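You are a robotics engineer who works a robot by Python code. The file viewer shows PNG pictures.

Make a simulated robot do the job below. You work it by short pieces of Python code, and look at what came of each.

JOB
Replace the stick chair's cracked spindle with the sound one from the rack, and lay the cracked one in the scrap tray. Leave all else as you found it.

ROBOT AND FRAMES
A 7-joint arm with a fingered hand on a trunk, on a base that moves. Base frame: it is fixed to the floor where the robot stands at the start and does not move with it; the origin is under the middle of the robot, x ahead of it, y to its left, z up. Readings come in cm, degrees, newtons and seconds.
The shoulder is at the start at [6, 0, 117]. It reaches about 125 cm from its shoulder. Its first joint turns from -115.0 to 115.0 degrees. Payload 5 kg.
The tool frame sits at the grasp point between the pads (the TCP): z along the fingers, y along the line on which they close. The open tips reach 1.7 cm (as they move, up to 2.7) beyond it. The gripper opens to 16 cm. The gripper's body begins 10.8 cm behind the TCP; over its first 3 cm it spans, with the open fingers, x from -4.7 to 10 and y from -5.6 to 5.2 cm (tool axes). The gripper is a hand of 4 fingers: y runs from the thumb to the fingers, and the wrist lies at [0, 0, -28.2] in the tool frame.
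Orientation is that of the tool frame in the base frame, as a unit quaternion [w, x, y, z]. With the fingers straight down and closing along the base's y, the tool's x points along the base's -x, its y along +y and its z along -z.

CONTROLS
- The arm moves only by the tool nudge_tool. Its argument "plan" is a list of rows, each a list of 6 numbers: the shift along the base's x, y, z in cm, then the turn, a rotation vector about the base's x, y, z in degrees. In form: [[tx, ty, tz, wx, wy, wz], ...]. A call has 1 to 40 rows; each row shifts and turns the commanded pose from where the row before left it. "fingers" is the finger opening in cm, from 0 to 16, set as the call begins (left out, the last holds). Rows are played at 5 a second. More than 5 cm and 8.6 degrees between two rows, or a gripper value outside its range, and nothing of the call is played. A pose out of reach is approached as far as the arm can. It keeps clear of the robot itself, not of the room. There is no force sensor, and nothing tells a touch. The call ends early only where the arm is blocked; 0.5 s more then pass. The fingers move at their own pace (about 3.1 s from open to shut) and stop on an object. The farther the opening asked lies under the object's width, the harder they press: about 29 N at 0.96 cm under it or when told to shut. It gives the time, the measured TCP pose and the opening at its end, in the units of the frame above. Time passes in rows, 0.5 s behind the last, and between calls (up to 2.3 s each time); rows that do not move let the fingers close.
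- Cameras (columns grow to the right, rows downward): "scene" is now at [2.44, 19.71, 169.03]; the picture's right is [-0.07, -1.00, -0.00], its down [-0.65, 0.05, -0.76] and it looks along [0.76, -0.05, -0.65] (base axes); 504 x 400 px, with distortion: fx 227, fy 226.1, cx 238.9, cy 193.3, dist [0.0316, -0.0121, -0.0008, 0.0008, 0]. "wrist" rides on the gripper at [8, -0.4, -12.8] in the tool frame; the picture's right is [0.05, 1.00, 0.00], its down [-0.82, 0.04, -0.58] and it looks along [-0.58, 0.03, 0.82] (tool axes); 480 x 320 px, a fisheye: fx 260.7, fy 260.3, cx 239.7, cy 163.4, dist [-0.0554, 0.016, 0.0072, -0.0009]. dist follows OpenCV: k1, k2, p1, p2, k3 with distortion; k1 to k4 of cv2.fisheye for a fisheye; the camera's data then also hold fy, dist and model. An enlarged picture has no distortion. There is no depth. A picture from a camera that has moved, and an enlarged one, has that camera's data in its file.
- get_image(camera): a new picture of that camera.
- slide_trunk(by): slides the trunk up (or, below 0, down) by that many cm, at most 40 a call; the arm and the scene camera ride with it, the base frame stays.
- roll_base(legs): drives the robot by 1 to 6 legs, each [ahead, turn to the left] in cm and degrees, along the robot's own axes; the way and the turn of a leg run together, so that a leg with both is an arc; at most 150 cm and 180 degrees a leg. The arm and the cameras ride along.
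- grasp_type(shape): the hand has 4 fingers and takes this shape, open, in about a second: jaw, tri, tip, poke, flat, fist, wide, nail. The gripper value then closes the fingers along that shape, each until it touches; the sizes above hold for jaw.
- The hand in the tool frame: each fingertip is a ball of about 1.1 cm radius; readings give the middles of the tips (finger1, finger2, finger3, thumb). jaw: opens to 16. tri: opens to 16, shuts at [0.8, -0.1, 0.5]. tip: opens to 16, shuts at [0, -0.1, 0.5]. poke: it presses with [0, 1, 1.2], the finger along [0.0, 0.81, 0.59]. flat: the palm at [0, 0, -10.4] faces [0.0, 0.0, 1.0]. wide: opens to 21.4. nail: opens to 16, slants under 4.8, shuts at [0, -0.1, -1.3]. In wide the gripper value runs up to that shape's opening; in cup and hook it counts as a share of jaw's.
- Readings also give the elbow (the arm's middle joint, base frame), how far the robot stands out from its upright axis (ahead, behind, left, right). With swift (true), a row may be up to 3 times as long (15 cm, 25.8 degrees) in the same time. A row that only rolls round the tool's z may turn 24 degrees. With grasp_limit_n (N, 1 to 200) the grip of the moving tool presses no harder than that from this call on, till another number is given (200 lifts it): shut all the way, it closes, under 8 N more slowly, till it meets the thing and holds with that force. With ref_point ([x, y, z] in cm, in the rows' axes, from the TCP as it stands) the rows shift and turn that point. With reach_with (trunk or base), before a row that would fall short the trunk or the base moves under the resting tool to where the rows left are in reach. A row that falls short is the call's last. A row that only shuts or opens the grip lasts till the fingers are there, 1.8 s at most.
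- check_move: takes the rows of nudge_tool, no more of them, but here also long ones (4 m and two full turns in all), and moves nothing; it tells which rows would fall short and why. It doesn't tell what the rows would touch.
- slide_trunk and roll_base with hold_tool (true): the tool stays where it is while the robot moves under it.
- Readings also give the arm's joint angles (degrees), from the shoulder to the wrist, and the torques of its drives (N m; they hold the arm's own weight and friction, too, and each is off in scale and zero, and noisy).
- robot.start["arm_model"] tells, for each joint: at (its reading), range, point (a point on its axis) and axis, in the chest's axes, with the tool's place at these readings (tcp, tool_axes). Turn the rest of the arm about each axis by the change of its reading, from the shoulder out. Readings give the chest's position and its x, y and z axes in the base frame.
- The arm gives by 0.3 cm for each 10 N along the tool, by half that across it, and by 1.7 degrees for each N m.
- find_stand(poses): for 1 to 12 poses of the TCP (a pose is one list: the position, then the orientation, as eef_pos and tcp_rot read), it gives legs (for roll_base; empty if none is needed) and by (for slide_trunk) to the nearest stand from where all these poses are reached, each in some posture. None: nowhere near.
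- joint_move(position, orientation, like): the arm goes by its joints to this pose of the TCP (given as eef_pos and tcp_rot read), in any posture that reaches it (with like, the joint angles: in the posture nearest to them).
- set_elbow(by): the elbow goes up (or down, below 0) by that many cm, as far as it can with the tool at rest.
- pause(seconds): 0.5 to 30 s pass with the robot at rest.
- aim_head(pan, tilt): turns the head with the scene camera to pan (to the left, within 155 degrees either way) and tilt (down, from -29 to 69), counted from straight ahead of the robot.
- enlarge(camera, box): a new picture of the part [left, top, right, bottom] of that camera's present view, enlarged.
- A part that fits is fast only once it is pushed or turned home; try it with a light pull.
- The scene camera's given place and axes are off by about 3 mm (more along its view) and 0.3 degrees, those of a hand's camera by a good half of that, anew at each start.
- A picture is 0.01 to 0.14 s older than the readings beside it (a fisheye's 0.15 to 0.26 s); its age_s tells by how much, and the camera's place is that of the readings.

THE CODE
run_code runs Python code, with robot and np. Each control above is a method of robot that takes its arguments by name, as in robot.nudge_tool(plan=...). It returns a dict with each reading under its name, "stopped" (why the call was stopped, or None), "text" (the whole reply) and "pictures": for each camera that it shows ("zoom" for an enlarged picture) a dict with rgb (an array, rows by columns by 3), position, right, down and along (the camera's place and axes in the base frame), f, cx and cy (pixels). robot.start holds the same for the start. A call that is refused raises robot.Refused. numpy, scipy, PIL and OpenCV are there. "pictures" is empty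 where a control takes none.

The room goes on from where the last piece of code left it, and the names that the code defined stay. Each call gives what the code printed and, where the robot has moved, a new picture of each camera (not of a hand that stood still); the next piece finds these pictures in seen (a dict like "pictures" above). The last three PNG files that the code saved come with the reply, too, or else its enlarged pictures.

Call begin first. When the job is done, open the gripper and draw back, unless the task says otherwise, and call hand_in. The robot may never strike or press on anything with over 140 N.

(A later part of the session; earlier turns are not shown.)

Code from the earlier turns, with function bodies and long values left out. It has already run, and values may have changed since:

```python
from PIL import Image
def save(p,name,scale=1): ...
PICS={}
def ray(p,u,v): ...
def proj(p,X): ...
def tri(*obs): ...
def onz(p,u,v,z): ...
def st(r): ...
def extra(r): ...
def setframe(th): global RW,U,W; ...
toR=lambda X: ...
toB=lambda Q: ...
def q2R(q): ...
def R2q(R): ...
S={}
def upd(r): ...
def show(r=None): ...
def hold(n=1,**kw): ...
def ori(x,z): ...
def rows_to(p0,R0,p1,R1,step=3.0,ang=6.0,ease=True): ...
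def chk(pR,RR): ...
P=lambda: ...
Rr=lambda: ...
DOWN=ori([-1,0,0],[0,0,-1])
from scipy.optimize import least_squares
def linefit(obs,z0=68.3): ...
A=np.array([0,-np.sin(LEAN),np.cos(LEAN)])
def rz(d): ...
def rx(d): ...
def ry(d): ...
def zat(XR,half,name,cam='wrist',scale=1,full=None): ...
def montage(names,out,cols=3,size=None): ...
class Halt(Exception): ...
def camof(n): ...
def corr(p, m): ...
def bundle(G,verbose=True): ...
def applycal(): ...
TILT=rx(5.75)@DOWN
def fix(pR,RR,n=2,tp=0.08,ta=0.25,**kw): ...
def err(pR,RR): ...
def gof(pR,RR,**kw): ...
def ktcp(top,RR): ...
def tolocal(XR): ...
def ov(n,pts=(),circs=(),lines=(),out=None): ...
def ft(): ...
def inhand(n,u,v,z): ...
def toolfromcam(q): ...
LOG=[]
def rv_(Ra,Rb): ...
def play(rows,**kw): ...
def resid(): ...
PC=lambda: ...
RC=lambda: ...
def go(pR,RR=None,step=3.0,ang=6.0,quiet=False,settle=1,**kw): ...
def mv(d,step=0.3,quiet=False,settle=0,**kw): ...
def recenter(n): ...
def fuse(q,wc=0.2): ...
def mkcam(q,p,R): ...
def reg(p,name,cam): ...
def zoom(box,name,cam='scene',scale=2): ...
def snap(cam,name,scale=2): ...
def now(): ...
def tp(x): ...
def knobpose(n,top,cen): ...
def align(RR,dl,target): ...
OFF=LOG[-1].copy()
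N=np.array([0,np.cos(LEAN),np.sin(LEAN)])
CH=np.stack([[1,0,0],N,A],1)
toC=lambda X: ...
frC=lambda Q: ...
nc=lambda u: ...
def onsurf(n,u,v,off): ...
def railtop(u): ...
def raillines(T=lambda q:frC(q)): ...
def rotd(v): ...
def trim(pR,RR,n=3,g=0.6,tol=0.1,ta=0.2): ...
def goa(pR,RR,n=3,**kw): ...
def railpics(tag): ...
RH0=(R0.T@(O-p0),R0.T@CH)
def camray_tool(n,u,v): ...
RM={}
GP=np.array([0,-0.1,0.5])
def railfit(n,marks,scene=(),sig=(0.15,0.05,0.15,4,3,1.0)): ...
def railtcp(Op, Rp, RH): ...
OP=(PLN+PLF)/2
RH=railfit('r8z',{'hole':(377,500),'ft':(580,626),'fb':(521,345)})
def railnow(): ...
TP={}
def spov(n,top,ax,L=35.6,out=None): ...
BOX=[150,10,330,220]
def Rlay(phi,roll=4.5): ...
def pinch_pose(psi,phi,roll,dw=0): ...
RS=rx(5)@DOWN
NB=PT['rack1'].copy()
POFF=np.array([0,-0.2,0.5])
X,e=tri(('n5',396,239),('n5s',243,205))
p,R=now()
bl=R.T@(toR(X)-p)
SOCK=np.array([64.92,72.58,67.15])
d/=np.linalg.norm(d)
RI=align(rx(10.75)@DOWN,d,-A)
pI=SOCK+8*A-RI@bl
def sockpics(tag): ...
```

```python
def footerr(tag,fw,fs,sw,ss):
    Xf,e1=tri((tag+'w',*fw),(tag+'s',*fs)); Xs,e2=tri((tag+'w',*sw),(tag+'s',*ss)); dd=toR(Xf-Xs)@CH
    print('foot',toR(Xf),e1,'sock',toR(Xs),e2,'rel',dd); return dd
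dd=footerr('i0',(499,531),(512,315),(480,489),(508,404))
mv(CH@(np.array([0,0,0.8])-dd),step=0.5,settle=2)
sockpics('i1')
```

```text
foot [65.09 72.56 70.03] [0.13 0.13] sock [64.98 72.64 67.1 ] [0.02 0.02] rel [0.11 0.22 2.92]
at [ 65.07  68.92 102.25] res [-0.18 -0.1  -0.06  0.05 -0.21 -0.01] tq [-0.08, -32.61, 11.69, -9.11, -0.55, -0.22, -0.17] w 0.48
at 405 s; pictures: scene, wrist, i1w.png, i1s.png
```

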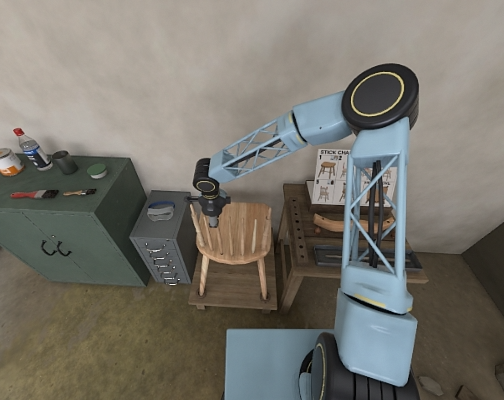

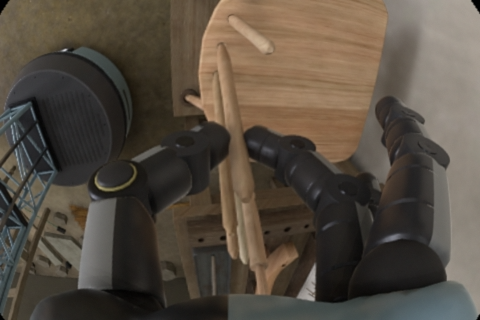

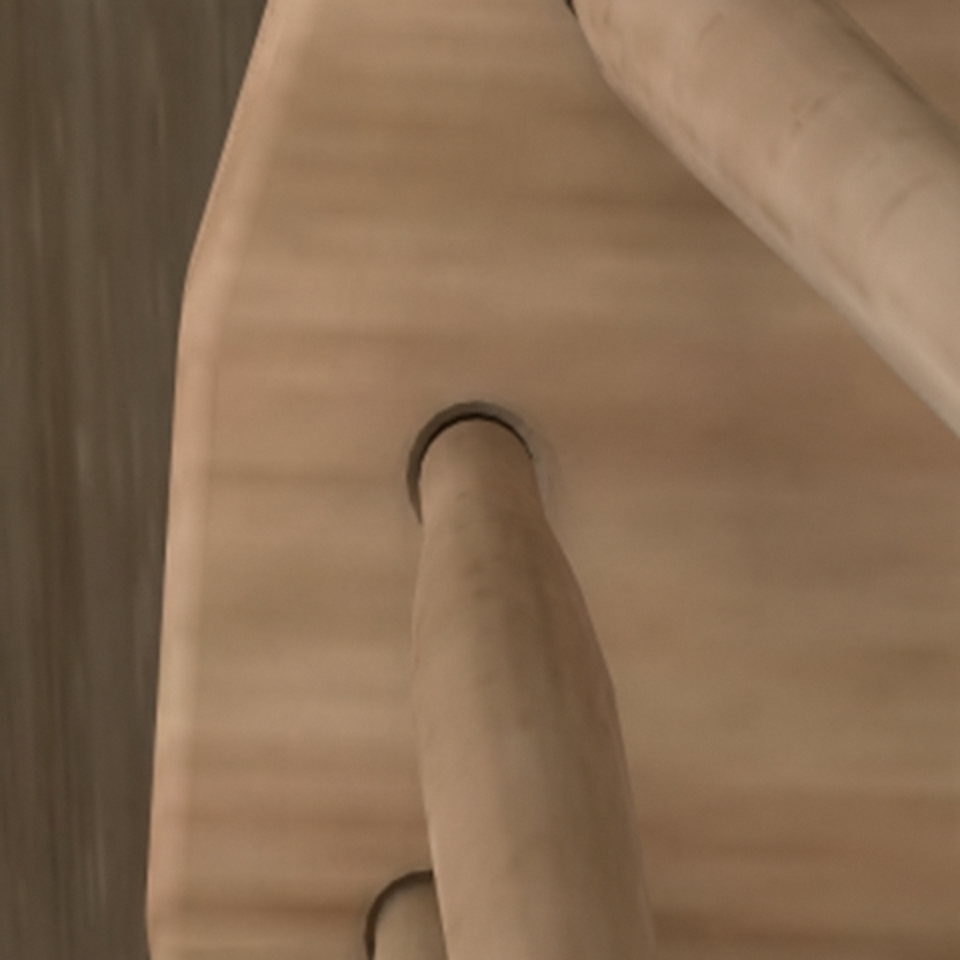

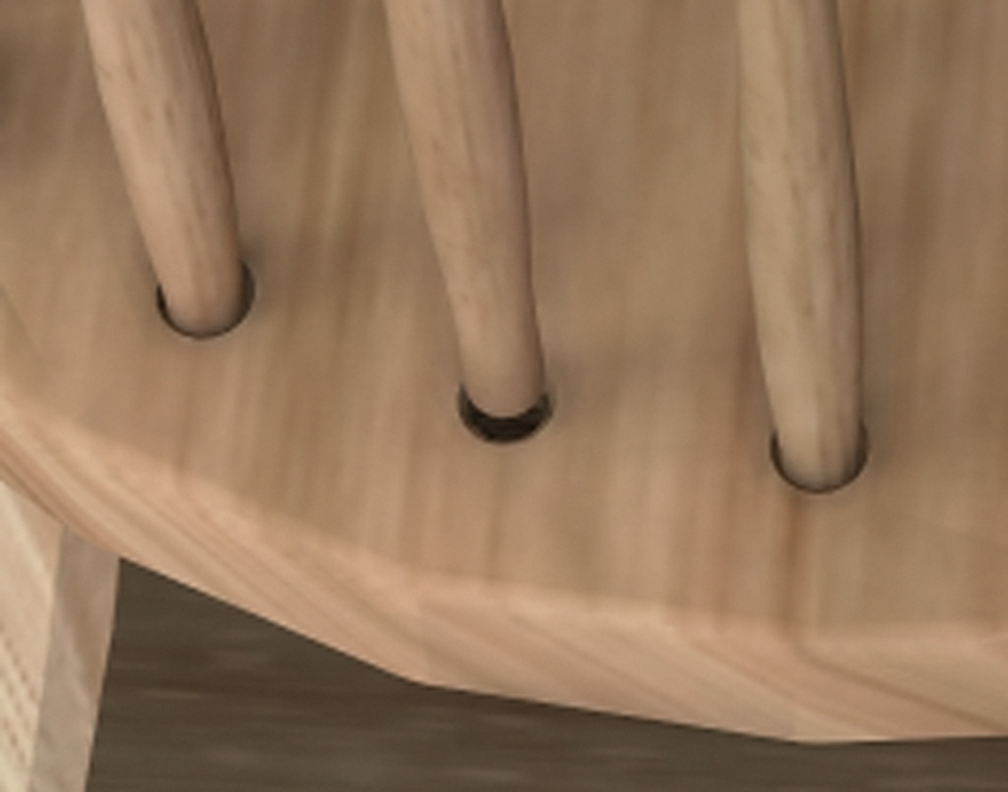

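```python
print('pinch',toC(tp(POFF)))
r0=(lambda ab:(ab[0]+ab[1])/2)(resid())
for i in range(13):
    e=mv(-0.35*A,step=0.18,quiet=True)-r0
    print(i,'lag',e[:3]@CH,'pinch',toC(tp(POFF)),S['r']['joint torques'],S['r']['width'])
    if i==4: sockpics('i2')
    if e[:3]@A>0.22: break
sockpics('i3'); zoom(BOX,'i3b','wrist',1); ft()
montage(['i2s','i3s'],'m',2)
```

```text
pinch [-5.53 -4.65 -0.91]
0 lag [-0.02  0.04  0.01] pinch [-5.55 -4.61 -1.25] [-1.05, -32.51, 11.94, -9.2, -0.4, -0.17, -0.17] 0.48
1 lag [-0.13  0.02  0.02] pinch [-5.66 -4.63 -1.59] [-0.02, -32.32, 11.4, -9.59, -0.51, -0.22, -0.12] 0.48
2 lag [0.09 0.11 0.18] pinch [-5.44 -4.54 -1.78] [-0.02, -31.96, 11.92, -9.69, -0.49, -0.11, -0.1] 0.48
3 lag [0.04 0.19 0.05] pinch [-5.48 -4.46 -2.26] [-0.64, -33.29, 10.95, -9.05, -0.49, -0.12, -0.12] 0.48
4 lag [ 0.09 -0.01 -0.04] pinch [-5.44 -4.66 -2.7 ] [-0.32, -32.51, 12.26, -8.24, -0.39, -0.2, -0.13] 0.48
5 lag [-0.02  0.09  0.  ] pinch [-5.55 -4.56 -3.01] [-1.35, -32.43, 12.33, -9.3, -0.54, -0.12, -0.09] 0.48
6 lag [-0.06 -0.    0.09] pinch [-5.59 -4.65 -3.28] [0.29, -32.5, 11.44, -8.59, -0.55, -0.21, -0.17] 0.48
7 lag [0.06 0.16 0.17] pinch [-5.46 -4.49 -3.54] [-1.57, -32.17, 11.33, -9.95, -0.59, -0.18, -0.12] 0.48
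8 lag [0.04 0.19 0.15] pinch [-5.49 -4.46 -3.91] [-0.26, -33.38, 11.81, -8.54, -0.28, -0.25, -0.06] 0.48
9 lag [0.01 0.25 0.12] pinch [-5.51 -4.4  -4.3 ] [-0.34, -33.27, 11.34, -8.46, -0.48, -0.07, -0.15] 0.48
10 lag [-0.01  0.13  0.15] pinch [-5.54 -4.52 -4.61] [-1.23, -32.8, 11.59, -9.56, -0.35, -0.15, -0.09] 0.48
11 lag [0.02 0.19 0.06] pinch [-5.51 -4.46 -5.05] [-1.12, -33.26, 10.89, -8.39, -0.47, -0.2, -0.07] 0.48
12 lag [0.08 0.13 0.25] pinch [-5.45 -4.52 -5.21] [-1.09, -31.92, 10.56, -7.54, -0.26, -0.18, -0.18] 0.53
   tips [[3.09, 9.38, 0.51], [0.02, 1.18, 0.57], [-3.04, 9.43, 0.51], [0.0, -1.56, 0.4]] tq [-1.09, -31.92, 10.56, -7.54, -0.26, -0.18, -0.18]
at 415 s; pictures: scene, wrist, i3w.png, i3s.png, i3b.png
```

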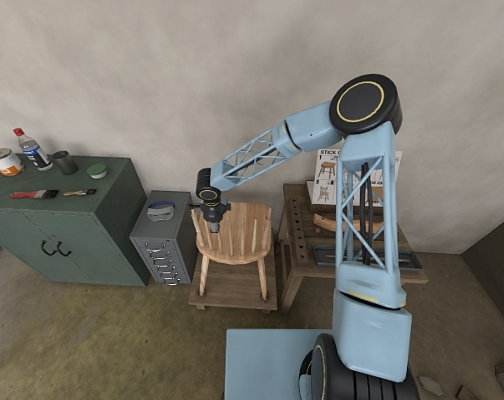

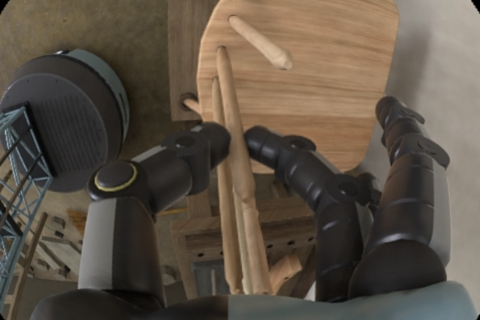

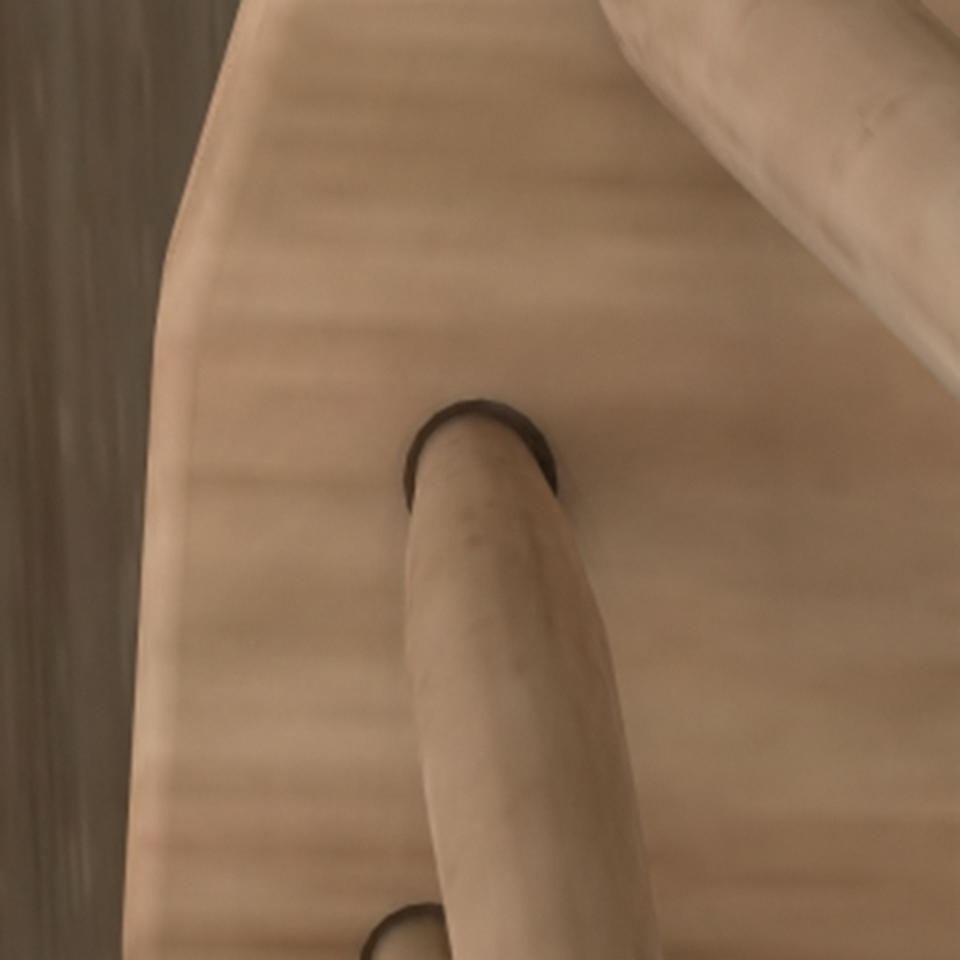

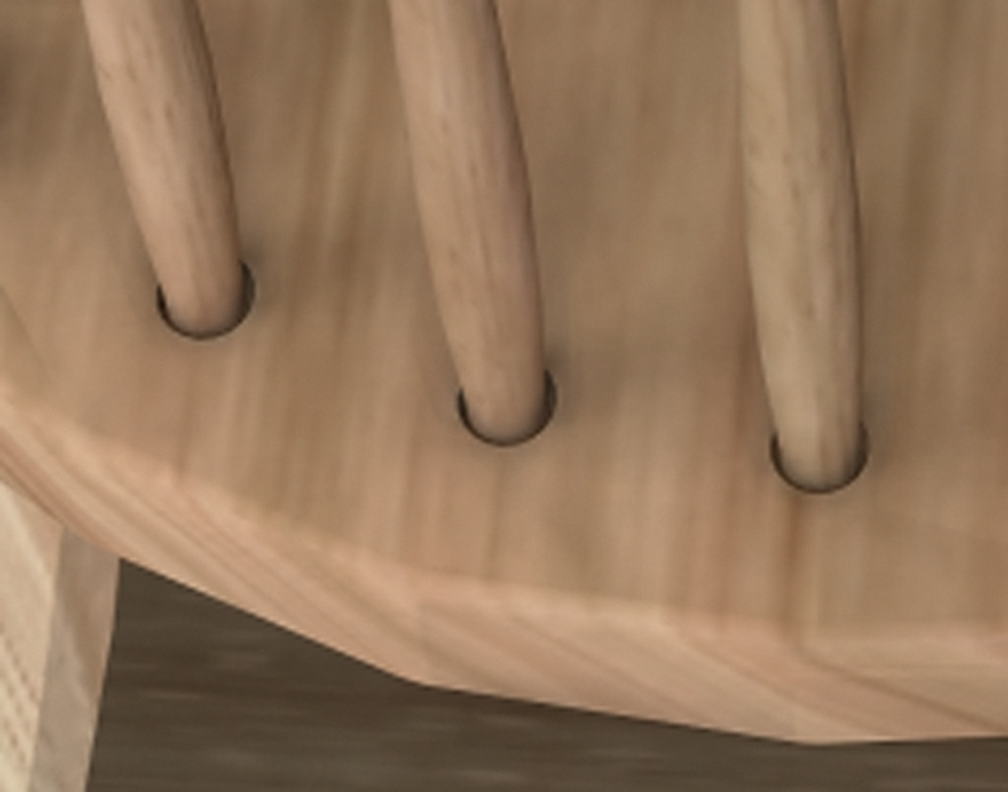

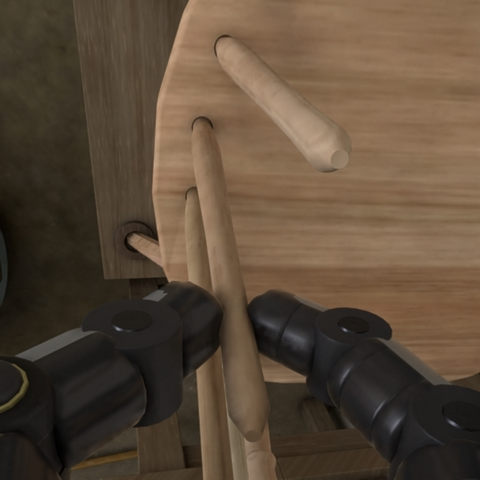

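```python
mv(0.25*N,quiet=True)
for i in range(2):
    e=mv(-0.2*A,step=0.1,quiet=True)-r0
    print(i,'lag',e[:3]@CH,'pinch',toC(tp(POFF)),S['r']['joint torques'],S['r']['width'])
mv(0.45*A,step=0.15,quiet=True); print('pinch',toC(tp(POFF)))
play([[0]*6]*7,fingers=4)
zoom(BOX,'i4','wrist',1)
mv(10*A,step=1.5,quiet=True)
go([62,69,116],TILT,step=2,quiet=True,fingers=8)
zoom([120,0,360,200],'i5','wrist',2)
go([64,76,116],TILT,step=2,quiet=True)
zoom([120,0,360,200],'i6','wrist',2)
zat([70.4,72,86],46,'i7',cam='scene',scale=2)
```

```text
0 lag [0.07 0.2  0.43] pinch [-5.46 -4.2  -5.23] [-0.68, -31.7, 9.59, -6.47, -0.37, -0.15, -0.19] 0.56
1 lag [0.01 0.14 0.52] pinch [-5.51 -4.26 -5.34] [-0.49, -29.29, 7.57, -6.28, -0.09, -0.18, -0.06] 0.62
pinch [-5.56 -4.16 -5.22]
at 427 s; pictures: scene, wrist, i5.png, i6.png, i7.png
```

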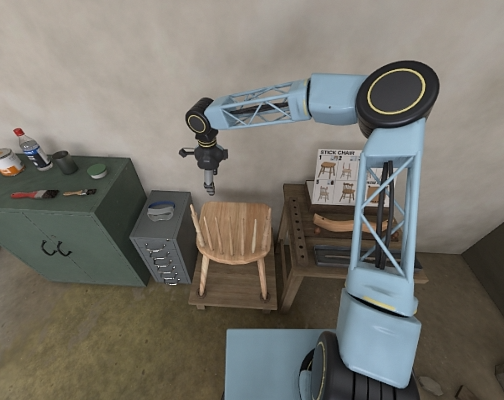

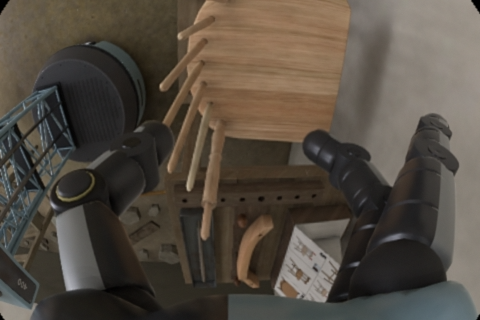

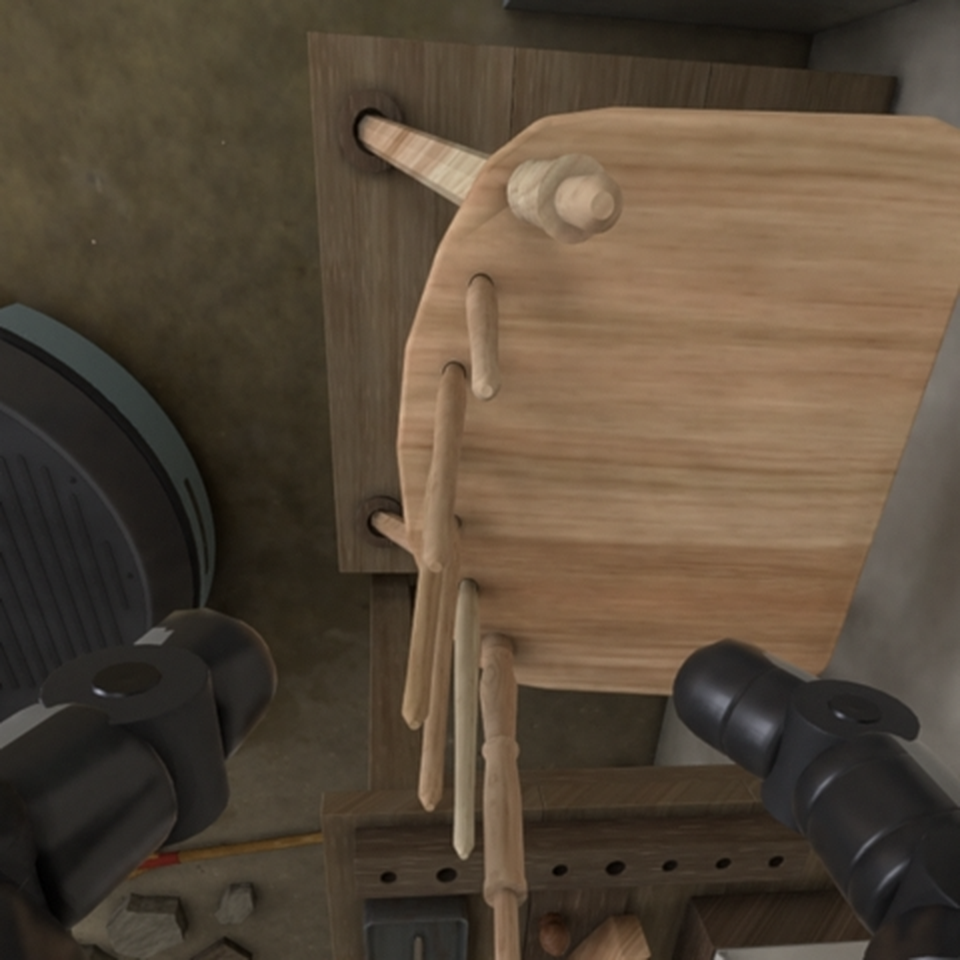

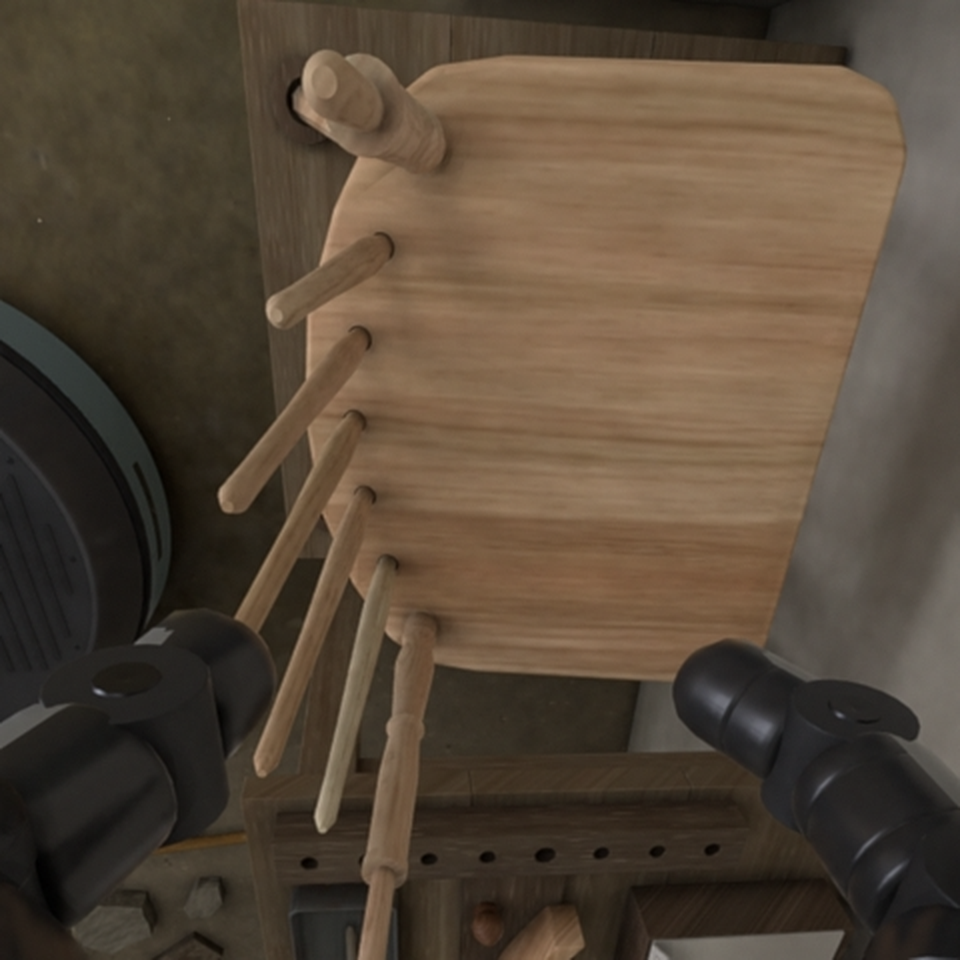

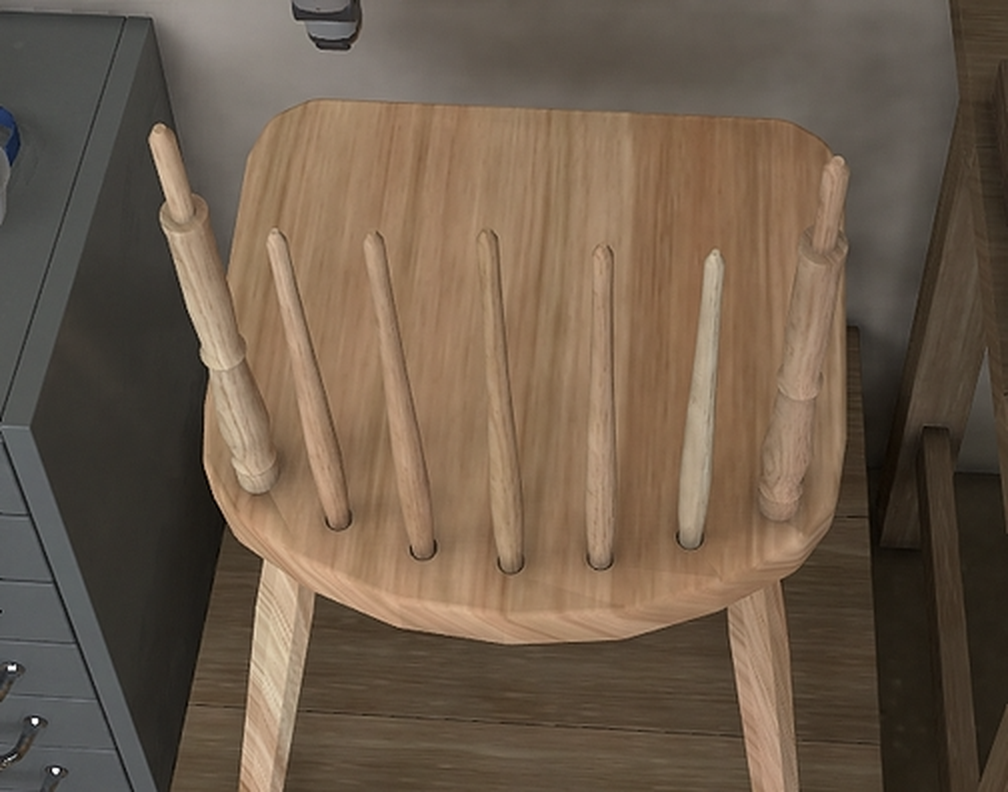

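```python
for k,v in {'pL':[('i5',603,203),('i6',322,81),('i7',159,127)],'s1':[('i5',486,391),('i6',275,315),('i7',276,231)],'s2':[('i5',433,566),('i6',227,506),('i7',373,234)],'s4':[('i5',429,807),('i6',262,772),('i7',602,247)],'s5':[('i5',463,855),('i6',323,829),('i7',715,253)]}.items():
    X,e=tri(*v); print(k,toC(toR(X)),toC(TP[k]),e)
go([100,70,120],DOWN,step=4,quiet=True)
upd(robot.grasp_type(shape='jaw'))
OPk=OP+[0,0,0.33]
pT,RT=railtcp(OPk,np.eye(3),RH0); print(pT,rv_(RT,DOWN))
go([130,76,108],RT,step=4,quiet=True,fingers=6.5)
go(pT+[0,0,8],RT,step=3,quiet=True); OFF[:]=LOG[-1]
goa(pT,RT,step=1.5)
zoom([225,205,335,305],'j0','wrist',2); snap('wrist','j0w',2)
```

```text
pL [-16.44   0.06   1.87] [-16.43   0.04   1.85] [0.03 0.01 0.03]
s1 [-10.92  -2.55  -2.91] [-10.9   -2.59  -2.87] [0.02 0.05 0.07]
s2 [-5.61 -4.16 -0.26] [-5.48 -4.22 -0.12] [0.05 0.03 0.03]
s4 [ 5.43 -4.22 -0.22] [ 5.39 -4.28 -0.16] [0.04 0.03 0.05]
s5 [10.9  -2.53 -2.98] [10.85 -2.57 -2.94] [0.05 0.05 0.01]
[133.96  83.71  83.21] [ 0.21  0.01 -0.07]
trim 3 err [-0.02 -0.07 -0.06] [-0.25  0.18  0.18] w 6.5 J [66.0, 79.1, 60.3, 83.0, -73.8, 62.6, 13.7]
at 440 s; pictures: scene, wrist, j0.png, j0w.png
```

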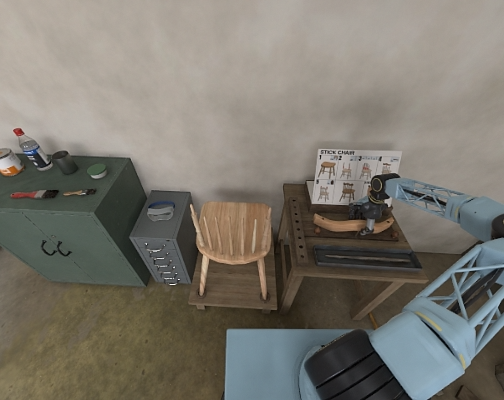

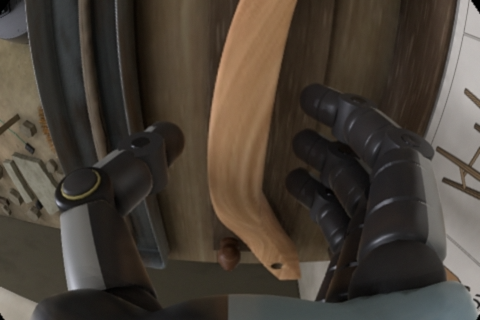

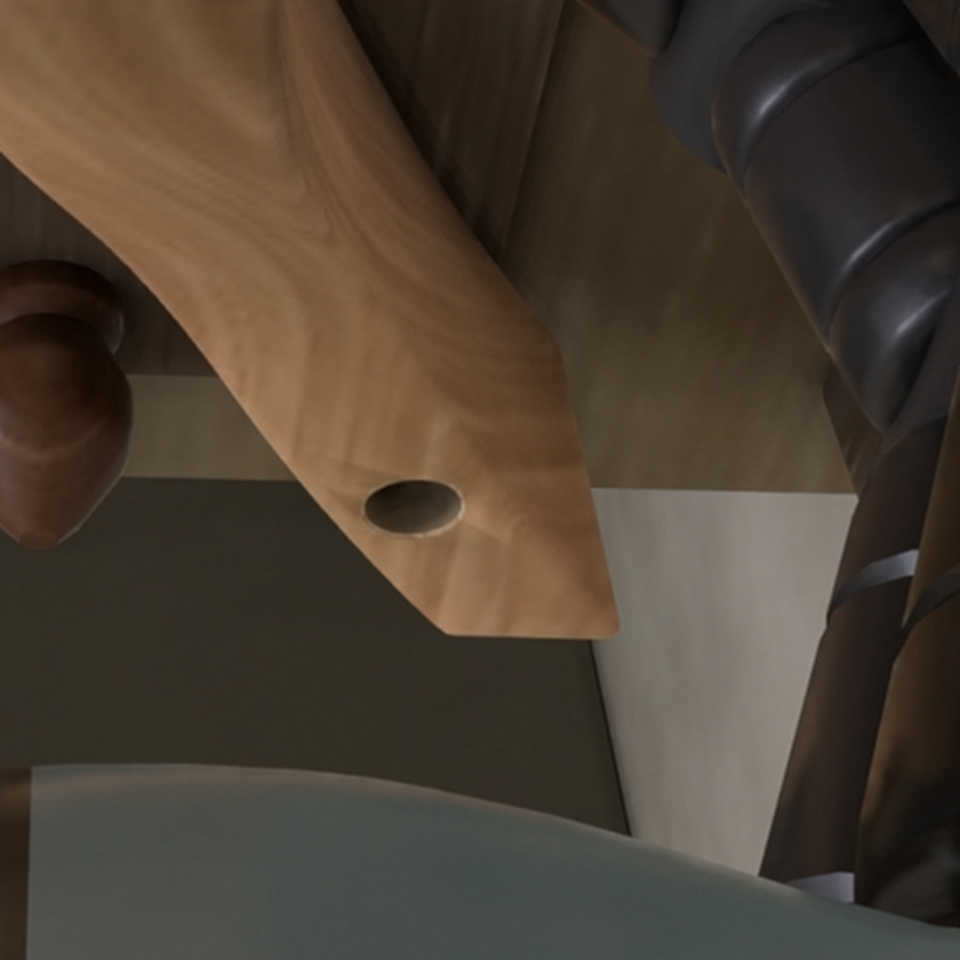

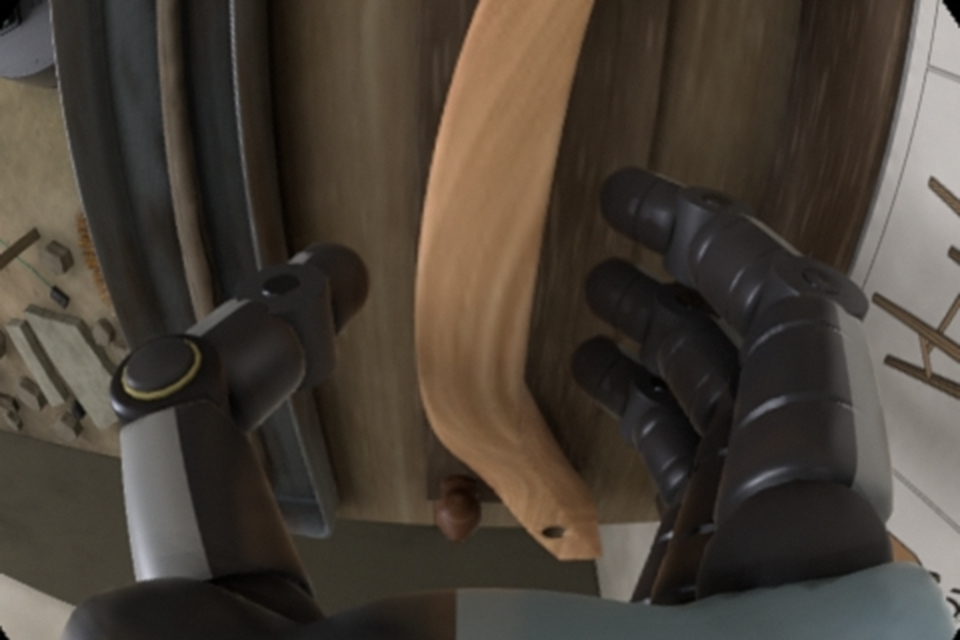

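```python
mv([0,0.14,0],settle=1,quiet=True)
play([[0]*6]*10,fingers=0); ft(); print(S['r']['width'])
r0=(lambda ab:(ab[0]+ab[1])/2)(resid())
for i in range(4):
    e=mv([0,0,1.0],step=0.34,quiet=True)-r0; print(e)
    if e[2]<-0.8: raise Halt('stuck')
mv([0,0,5],step=1.5,quiet=True)
go([133,76,104],RT,step=3,quiet=True)
go([125,68,119],RT,step=3,quiet=True)
pR_,RR_=railtcp(frC([0,0,11]),CH,RH)
go(pR_+[0,0,3],RR_,step=3.5,quiet=True); OFF[:]=LOG[-1]
goa(pR_,RR_,step=1.5,n=1)
zoom([225,205,335,305],'j1','wrist',2)
zat([70.4,71,104],55,'j1s',cam='scene',scale=2); TJ1=now()
```

```text
tips [[2.97, 1.99, 0.67], [-0.06, 1.89, 0.67], [-2.99, 2.0, 0.65], [0.0, -2.69, 0.41]] tq [0.44, -45.54, 15.76, -5.85, 0.11, 0.32, -0.02]
2.48
[-0.14  0.02 -0.1  -0.08 -0.16 -0.02]
[-0.15 -0.03 -0.09 -0.11 -0.12 -0.03]
[-0.12  0.02 -0.16 -0.08 -0.05 -0.13]
[ 0.14 -0.07  0.21  0.05 -0.15 -0.08]
trim 1 err [-0.05 -0.13 -0.08] [ 0.04  0.22 -0.19] w 2.47 J [32.5, 37.6, 77.1, 117.0, -50.1, 57.8, 71.8]
at 463 s; pictures: scene, wrist, j1.png, j1s.png
```

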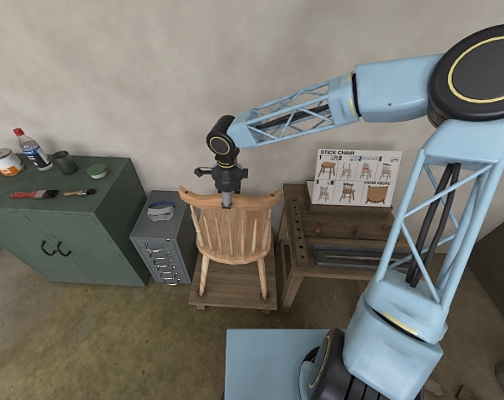

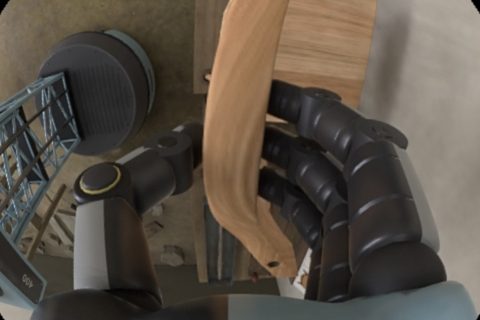

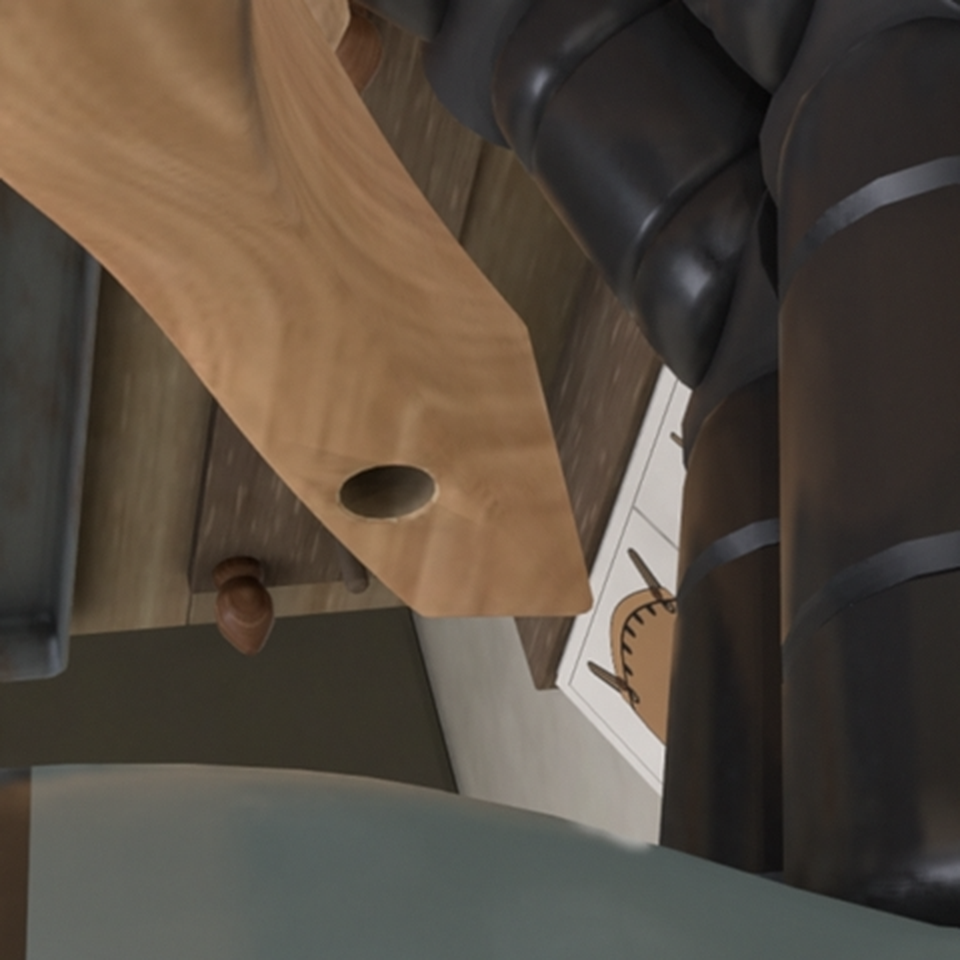

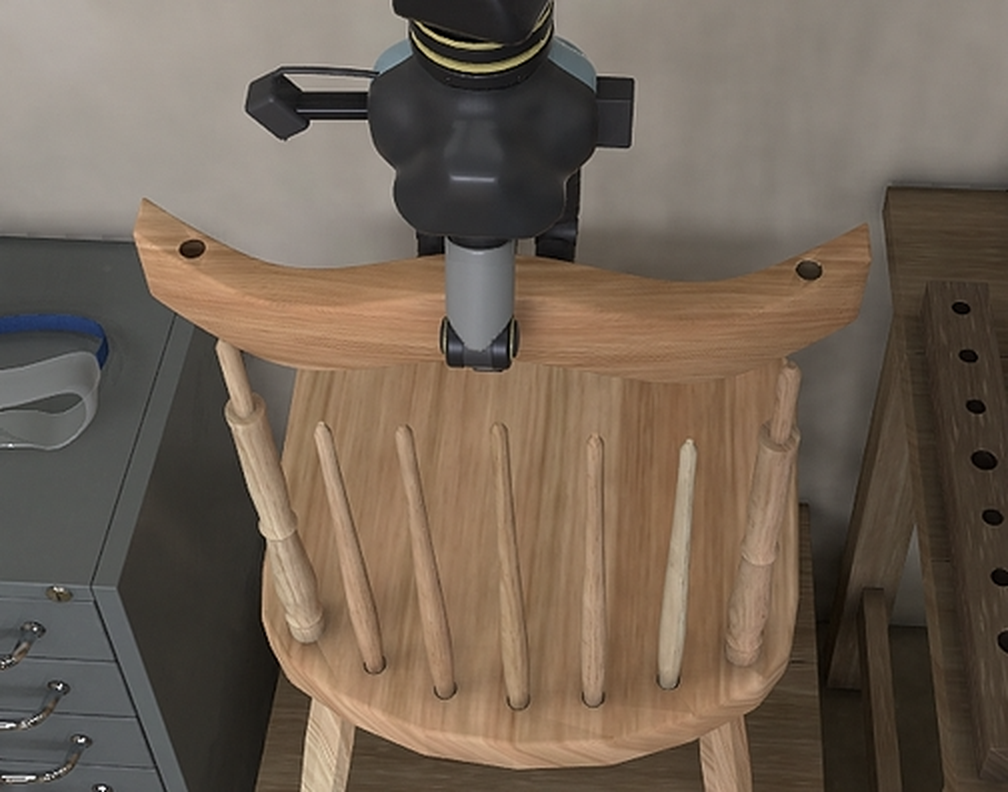

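```python
def railfit(n,marks,scene=(),dy=0.0,sig=(0.2,0.05,0.2,4,3,1.5)):
    def pose(x):
        Rd=rotd(x[3:]); return GP+x[:3]+Rd@(RH0[0]-GP),Rd@RH0[1]
    def res(x):
        t,R=pose(x); o=list((x-[0,dy,0,0,0,0])/np.array(sig))
        for k,uv in marks.items():
            c,d=camray_tool(n,*uv); X=t+R@RM[k]; o+=list(np.cross(X-c,d)/0.03)
        for (sn,u,v,q,tcp) in scene:
            c,d=ray(sn,u,v); X=toB(tcp[0]+tcp[1]@(t+R@np.array(q))); o+=list(np.cross(X-c,d)/0.1)
        return o
    s=least_squares(res,np.zeros(6)); sd=np.sqrt(np.diag(np.linalg.inv(s.jac.T@s.jac))); print('railfit',s.x,'sd',sd,'cost',round(s.cost,1)); return pose(s.x)
ft()
mk={'hole':(388,492),'ft':(592,611),'fb':(527,329)}
railfit('j1',mk,dy=-0.2)
RH=railfit('j1',mk,[('j1s',191,248,[-16.46,0,-0.15],TJ1),('j1s',808,270,[16.46,0,-0.15],TJ1)],dy=-0.2)
pR_,RR_=railtcp(frC([0,0,7.8]),CH,RH)
goa(pR_,RR_,step=1,n=3)
def railcheck(tag):
    Op,Rp=railnow(); print('rail in chair',toC(Op),CH.T@rv_(Rp,CH))
    for nm,s in ((tag+'l',-1),(tag+'r',1)):
        zat(frC([s*14.5,0,3]),20,nm,cam='scene',scale=2)
        ov(nm,[frC([s*16.46,0,1.8])],[(Op+Rp@[s*16.46,0,-0.15],Rp[:,2],0.66),(frC([s*16.46,0,-5.2]),A,1.3)],raillines(lambda q:Op+Rp@np.array(q)))
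railcheck('j2'); zoom([225,205,335,305],'j2','wrist',2)
```

```text
tips [[2.99, 1.93, 0.52], [0.03, 1.91, 0.7], [-2.99, 2.0, 0.65], [0.0, -2.69, 0.41]] tq [-1.09, -25.62, 11.39, -13.79, -0.51, -0.37, -0.15]
railfit [ 0.15 -0.18 -0.13  2.19 -0.51 -0.23] sd [0.16 0.05 0.12 0.38 0.39 0.2 ] cost 3.3
railfit [ 0.   -0.19 -0.06  2.16 -0.44 -0.35] sd [0.08 0.04 0.08 0.34 0.24 0.15] cost 4.2
trim 3 err [ 0.17 -0.03  0.01] [-0.06 -0.22  0.05] w 2.47 J [29.0, 38.1, 72.1, 117.8, -53.2, 55.0, 75.1]
rail in chair [ 0.18 -0.04  7.81] [-0.06 -0.21  0.07]
at 466 s; pictures: scene, wrist, j2l.png, j2r.png, j2.png
```

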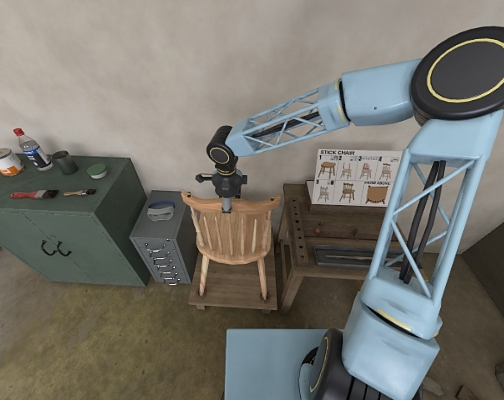

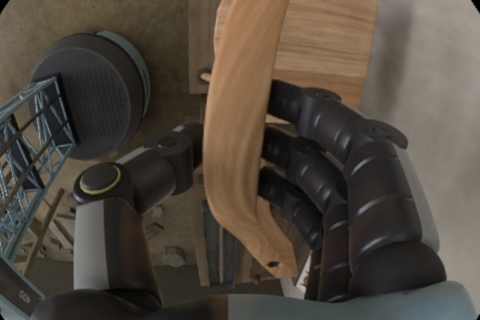

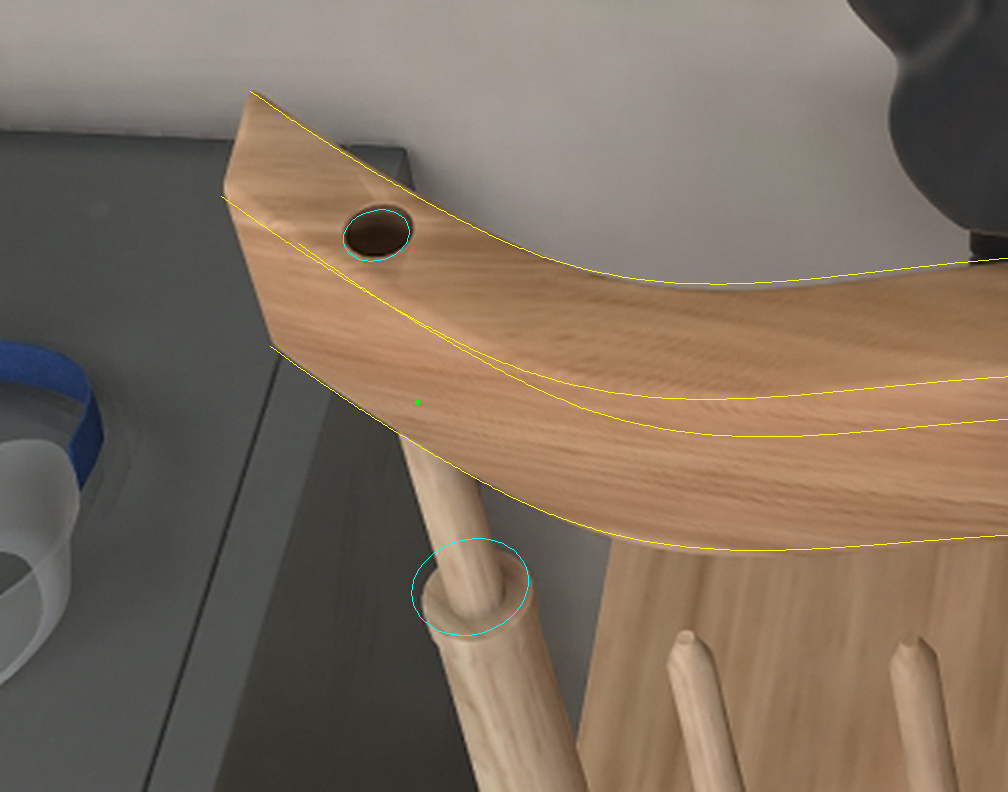

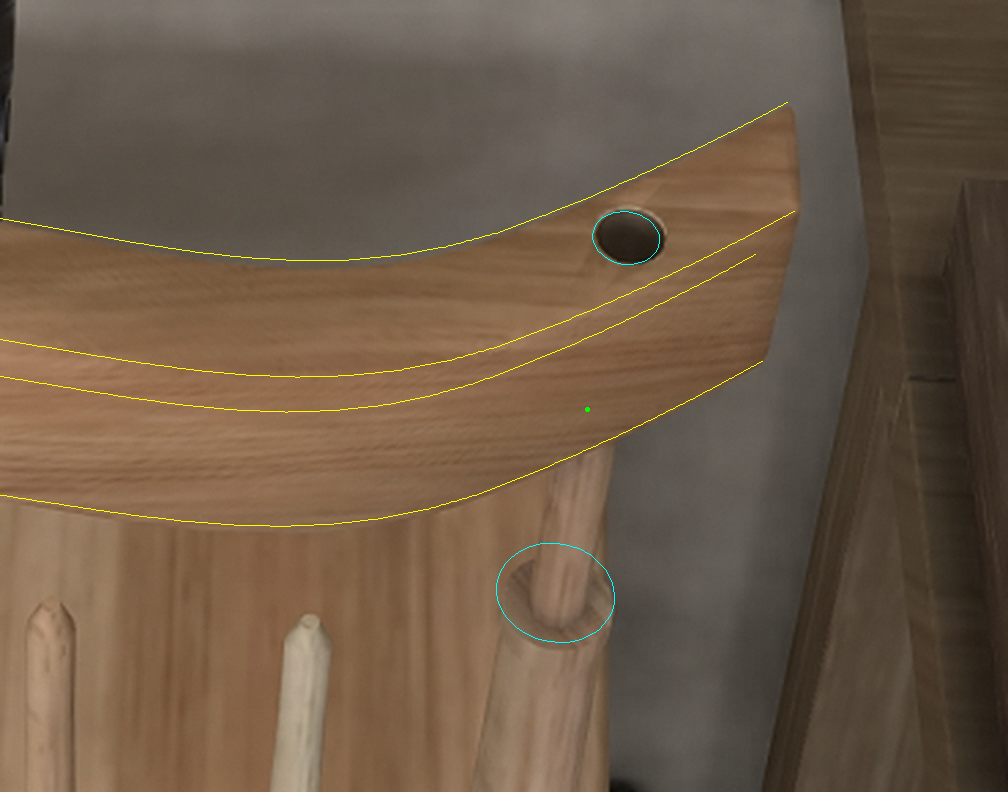

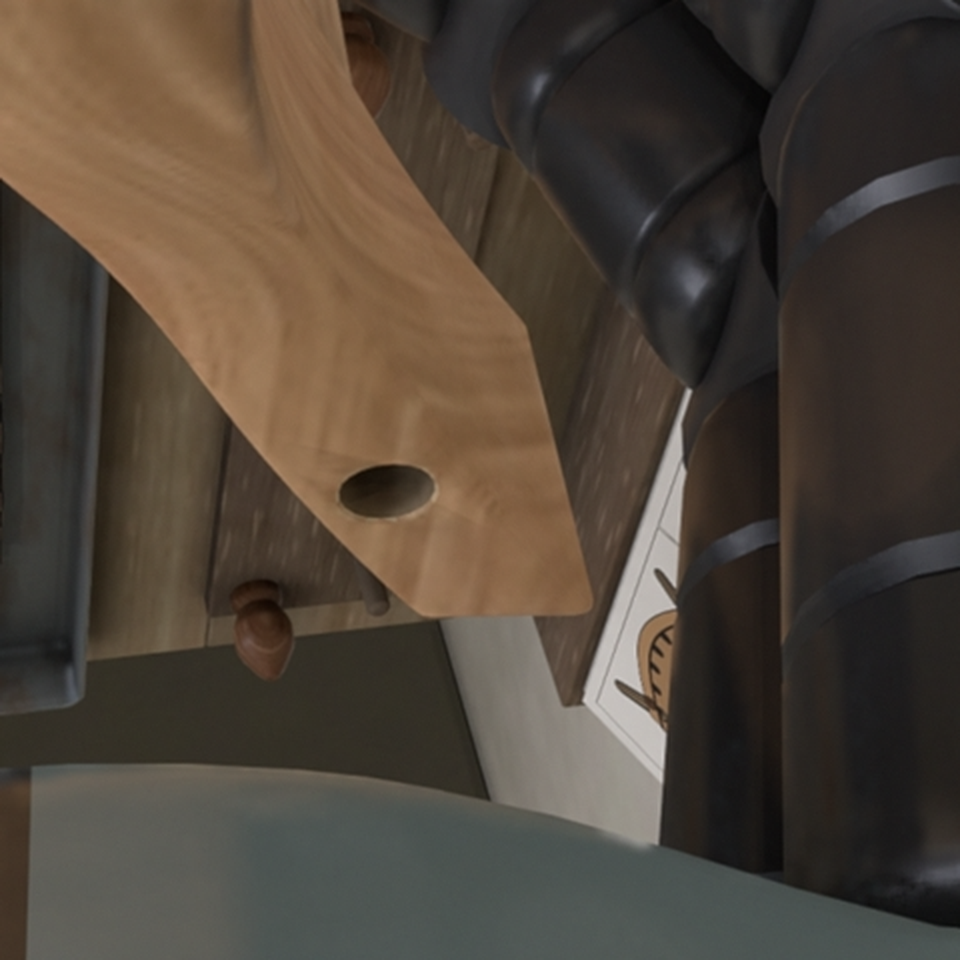

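```python
mv([-0.12,0,0],quiet=True)
r0=(lambda ab:(ab[0]+ab[1])/2)(resid())
def down(n,st=0.5,lim=0.3):
    for i in range(n):
        e=mv(-st*A,step=0.25,quiet=True)-r0; Op,Rp=railnow()
        print(i,'lag',e[:3]@CH,e[3:],'rail',toC(Op),S['r']['joint torques'])
        if e[:3]@A>lim: print('resist'); return False
    return True
down(10)
railcheck('j3'); zat([70.4,71,100],55,'j3s',cam='scene',scale=2)
```

```text
0 lag [-0.03 -0.02  0.03] [-0.12  0.02  0.01] rail [ 0.08 -0.08  7.29] [-1.23, -27.71, 11.3, -12.84, -0.27, -0.21, -0.22]
1 lag [-0.11  0.08  0.04] [-0.11 -0.01  0.02] rail [-0.    0.02  6.81] [-0.34, -28.57, 11.1, -12.06, -0.49, -0.45, -0.16]
2 lag [-0.1   0.03 -0.09] [-0.05 -0.01 -0.01] rail [ 0.01 -0.03  6.18] [0.2, -27.89, 11.86, -12.7, -0.41, -0.31, -0.21]
3 lag [-0.21  0.15 -0.07] [-0.01  0.02 -0.14] rail [-0.09  0.09  5.7 ] [-0.16, -28.59, 11.54, -12.74, -0.55, -0.37, -0.08]
4 lag [-0.18  0.17 -0.04] [-0.11 -0.   -0.1 ] rail [-0.07  0.11  5.22] [0.27, -29.12, 11.66, -12.76, -0.4, -0.21, -0.13]
5 lag [-0.11  0.05  0.03] [ 0.02  0.02 -0.12] rail [ 0.   -0.    4.81] [-1.05, -28.68, 11.58, -13.05, -0.4, -0.26, -0.12]
6 lag [-0.14  0.2  -0.  ] [ 0.02 -0.02  0.07] rail [-0.03  0.14  4.26] [-0.8, -29.21, 11.25, -12.98, -0.4, -0.35, 0.01]
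7 lag [-0.15  0.15 -0.04] [-0.03  0.03  0.04] rail [-0.05  0.1   3.73] [-0.95, -29.57, 12.91, -12.51, -0.37, -0.48, -0.21]
8 lag [-0.1  -0.03  0.01] [ 0.01 -0.01 -0.04] rail [ 0.01 -0.08  3.28] [0.11, -29.8, 10.9, -11.44, -0.71, -0.37, -0.02]
9 lag [-0.15  0.11 -0.02] [-0.05 -0.05 -0.04] rail [-0.04  0.06  2.74] [-0.12, -29.36, 11.45, -11.6, -0.41, -0.26, -0.1]
rail in chair [-0.04  0.06  2.74] [-0.08 -0.3  -0.01]
at 475 s; pictures: scene, wrist, j3l.png, j3r.png, j3s.png
```

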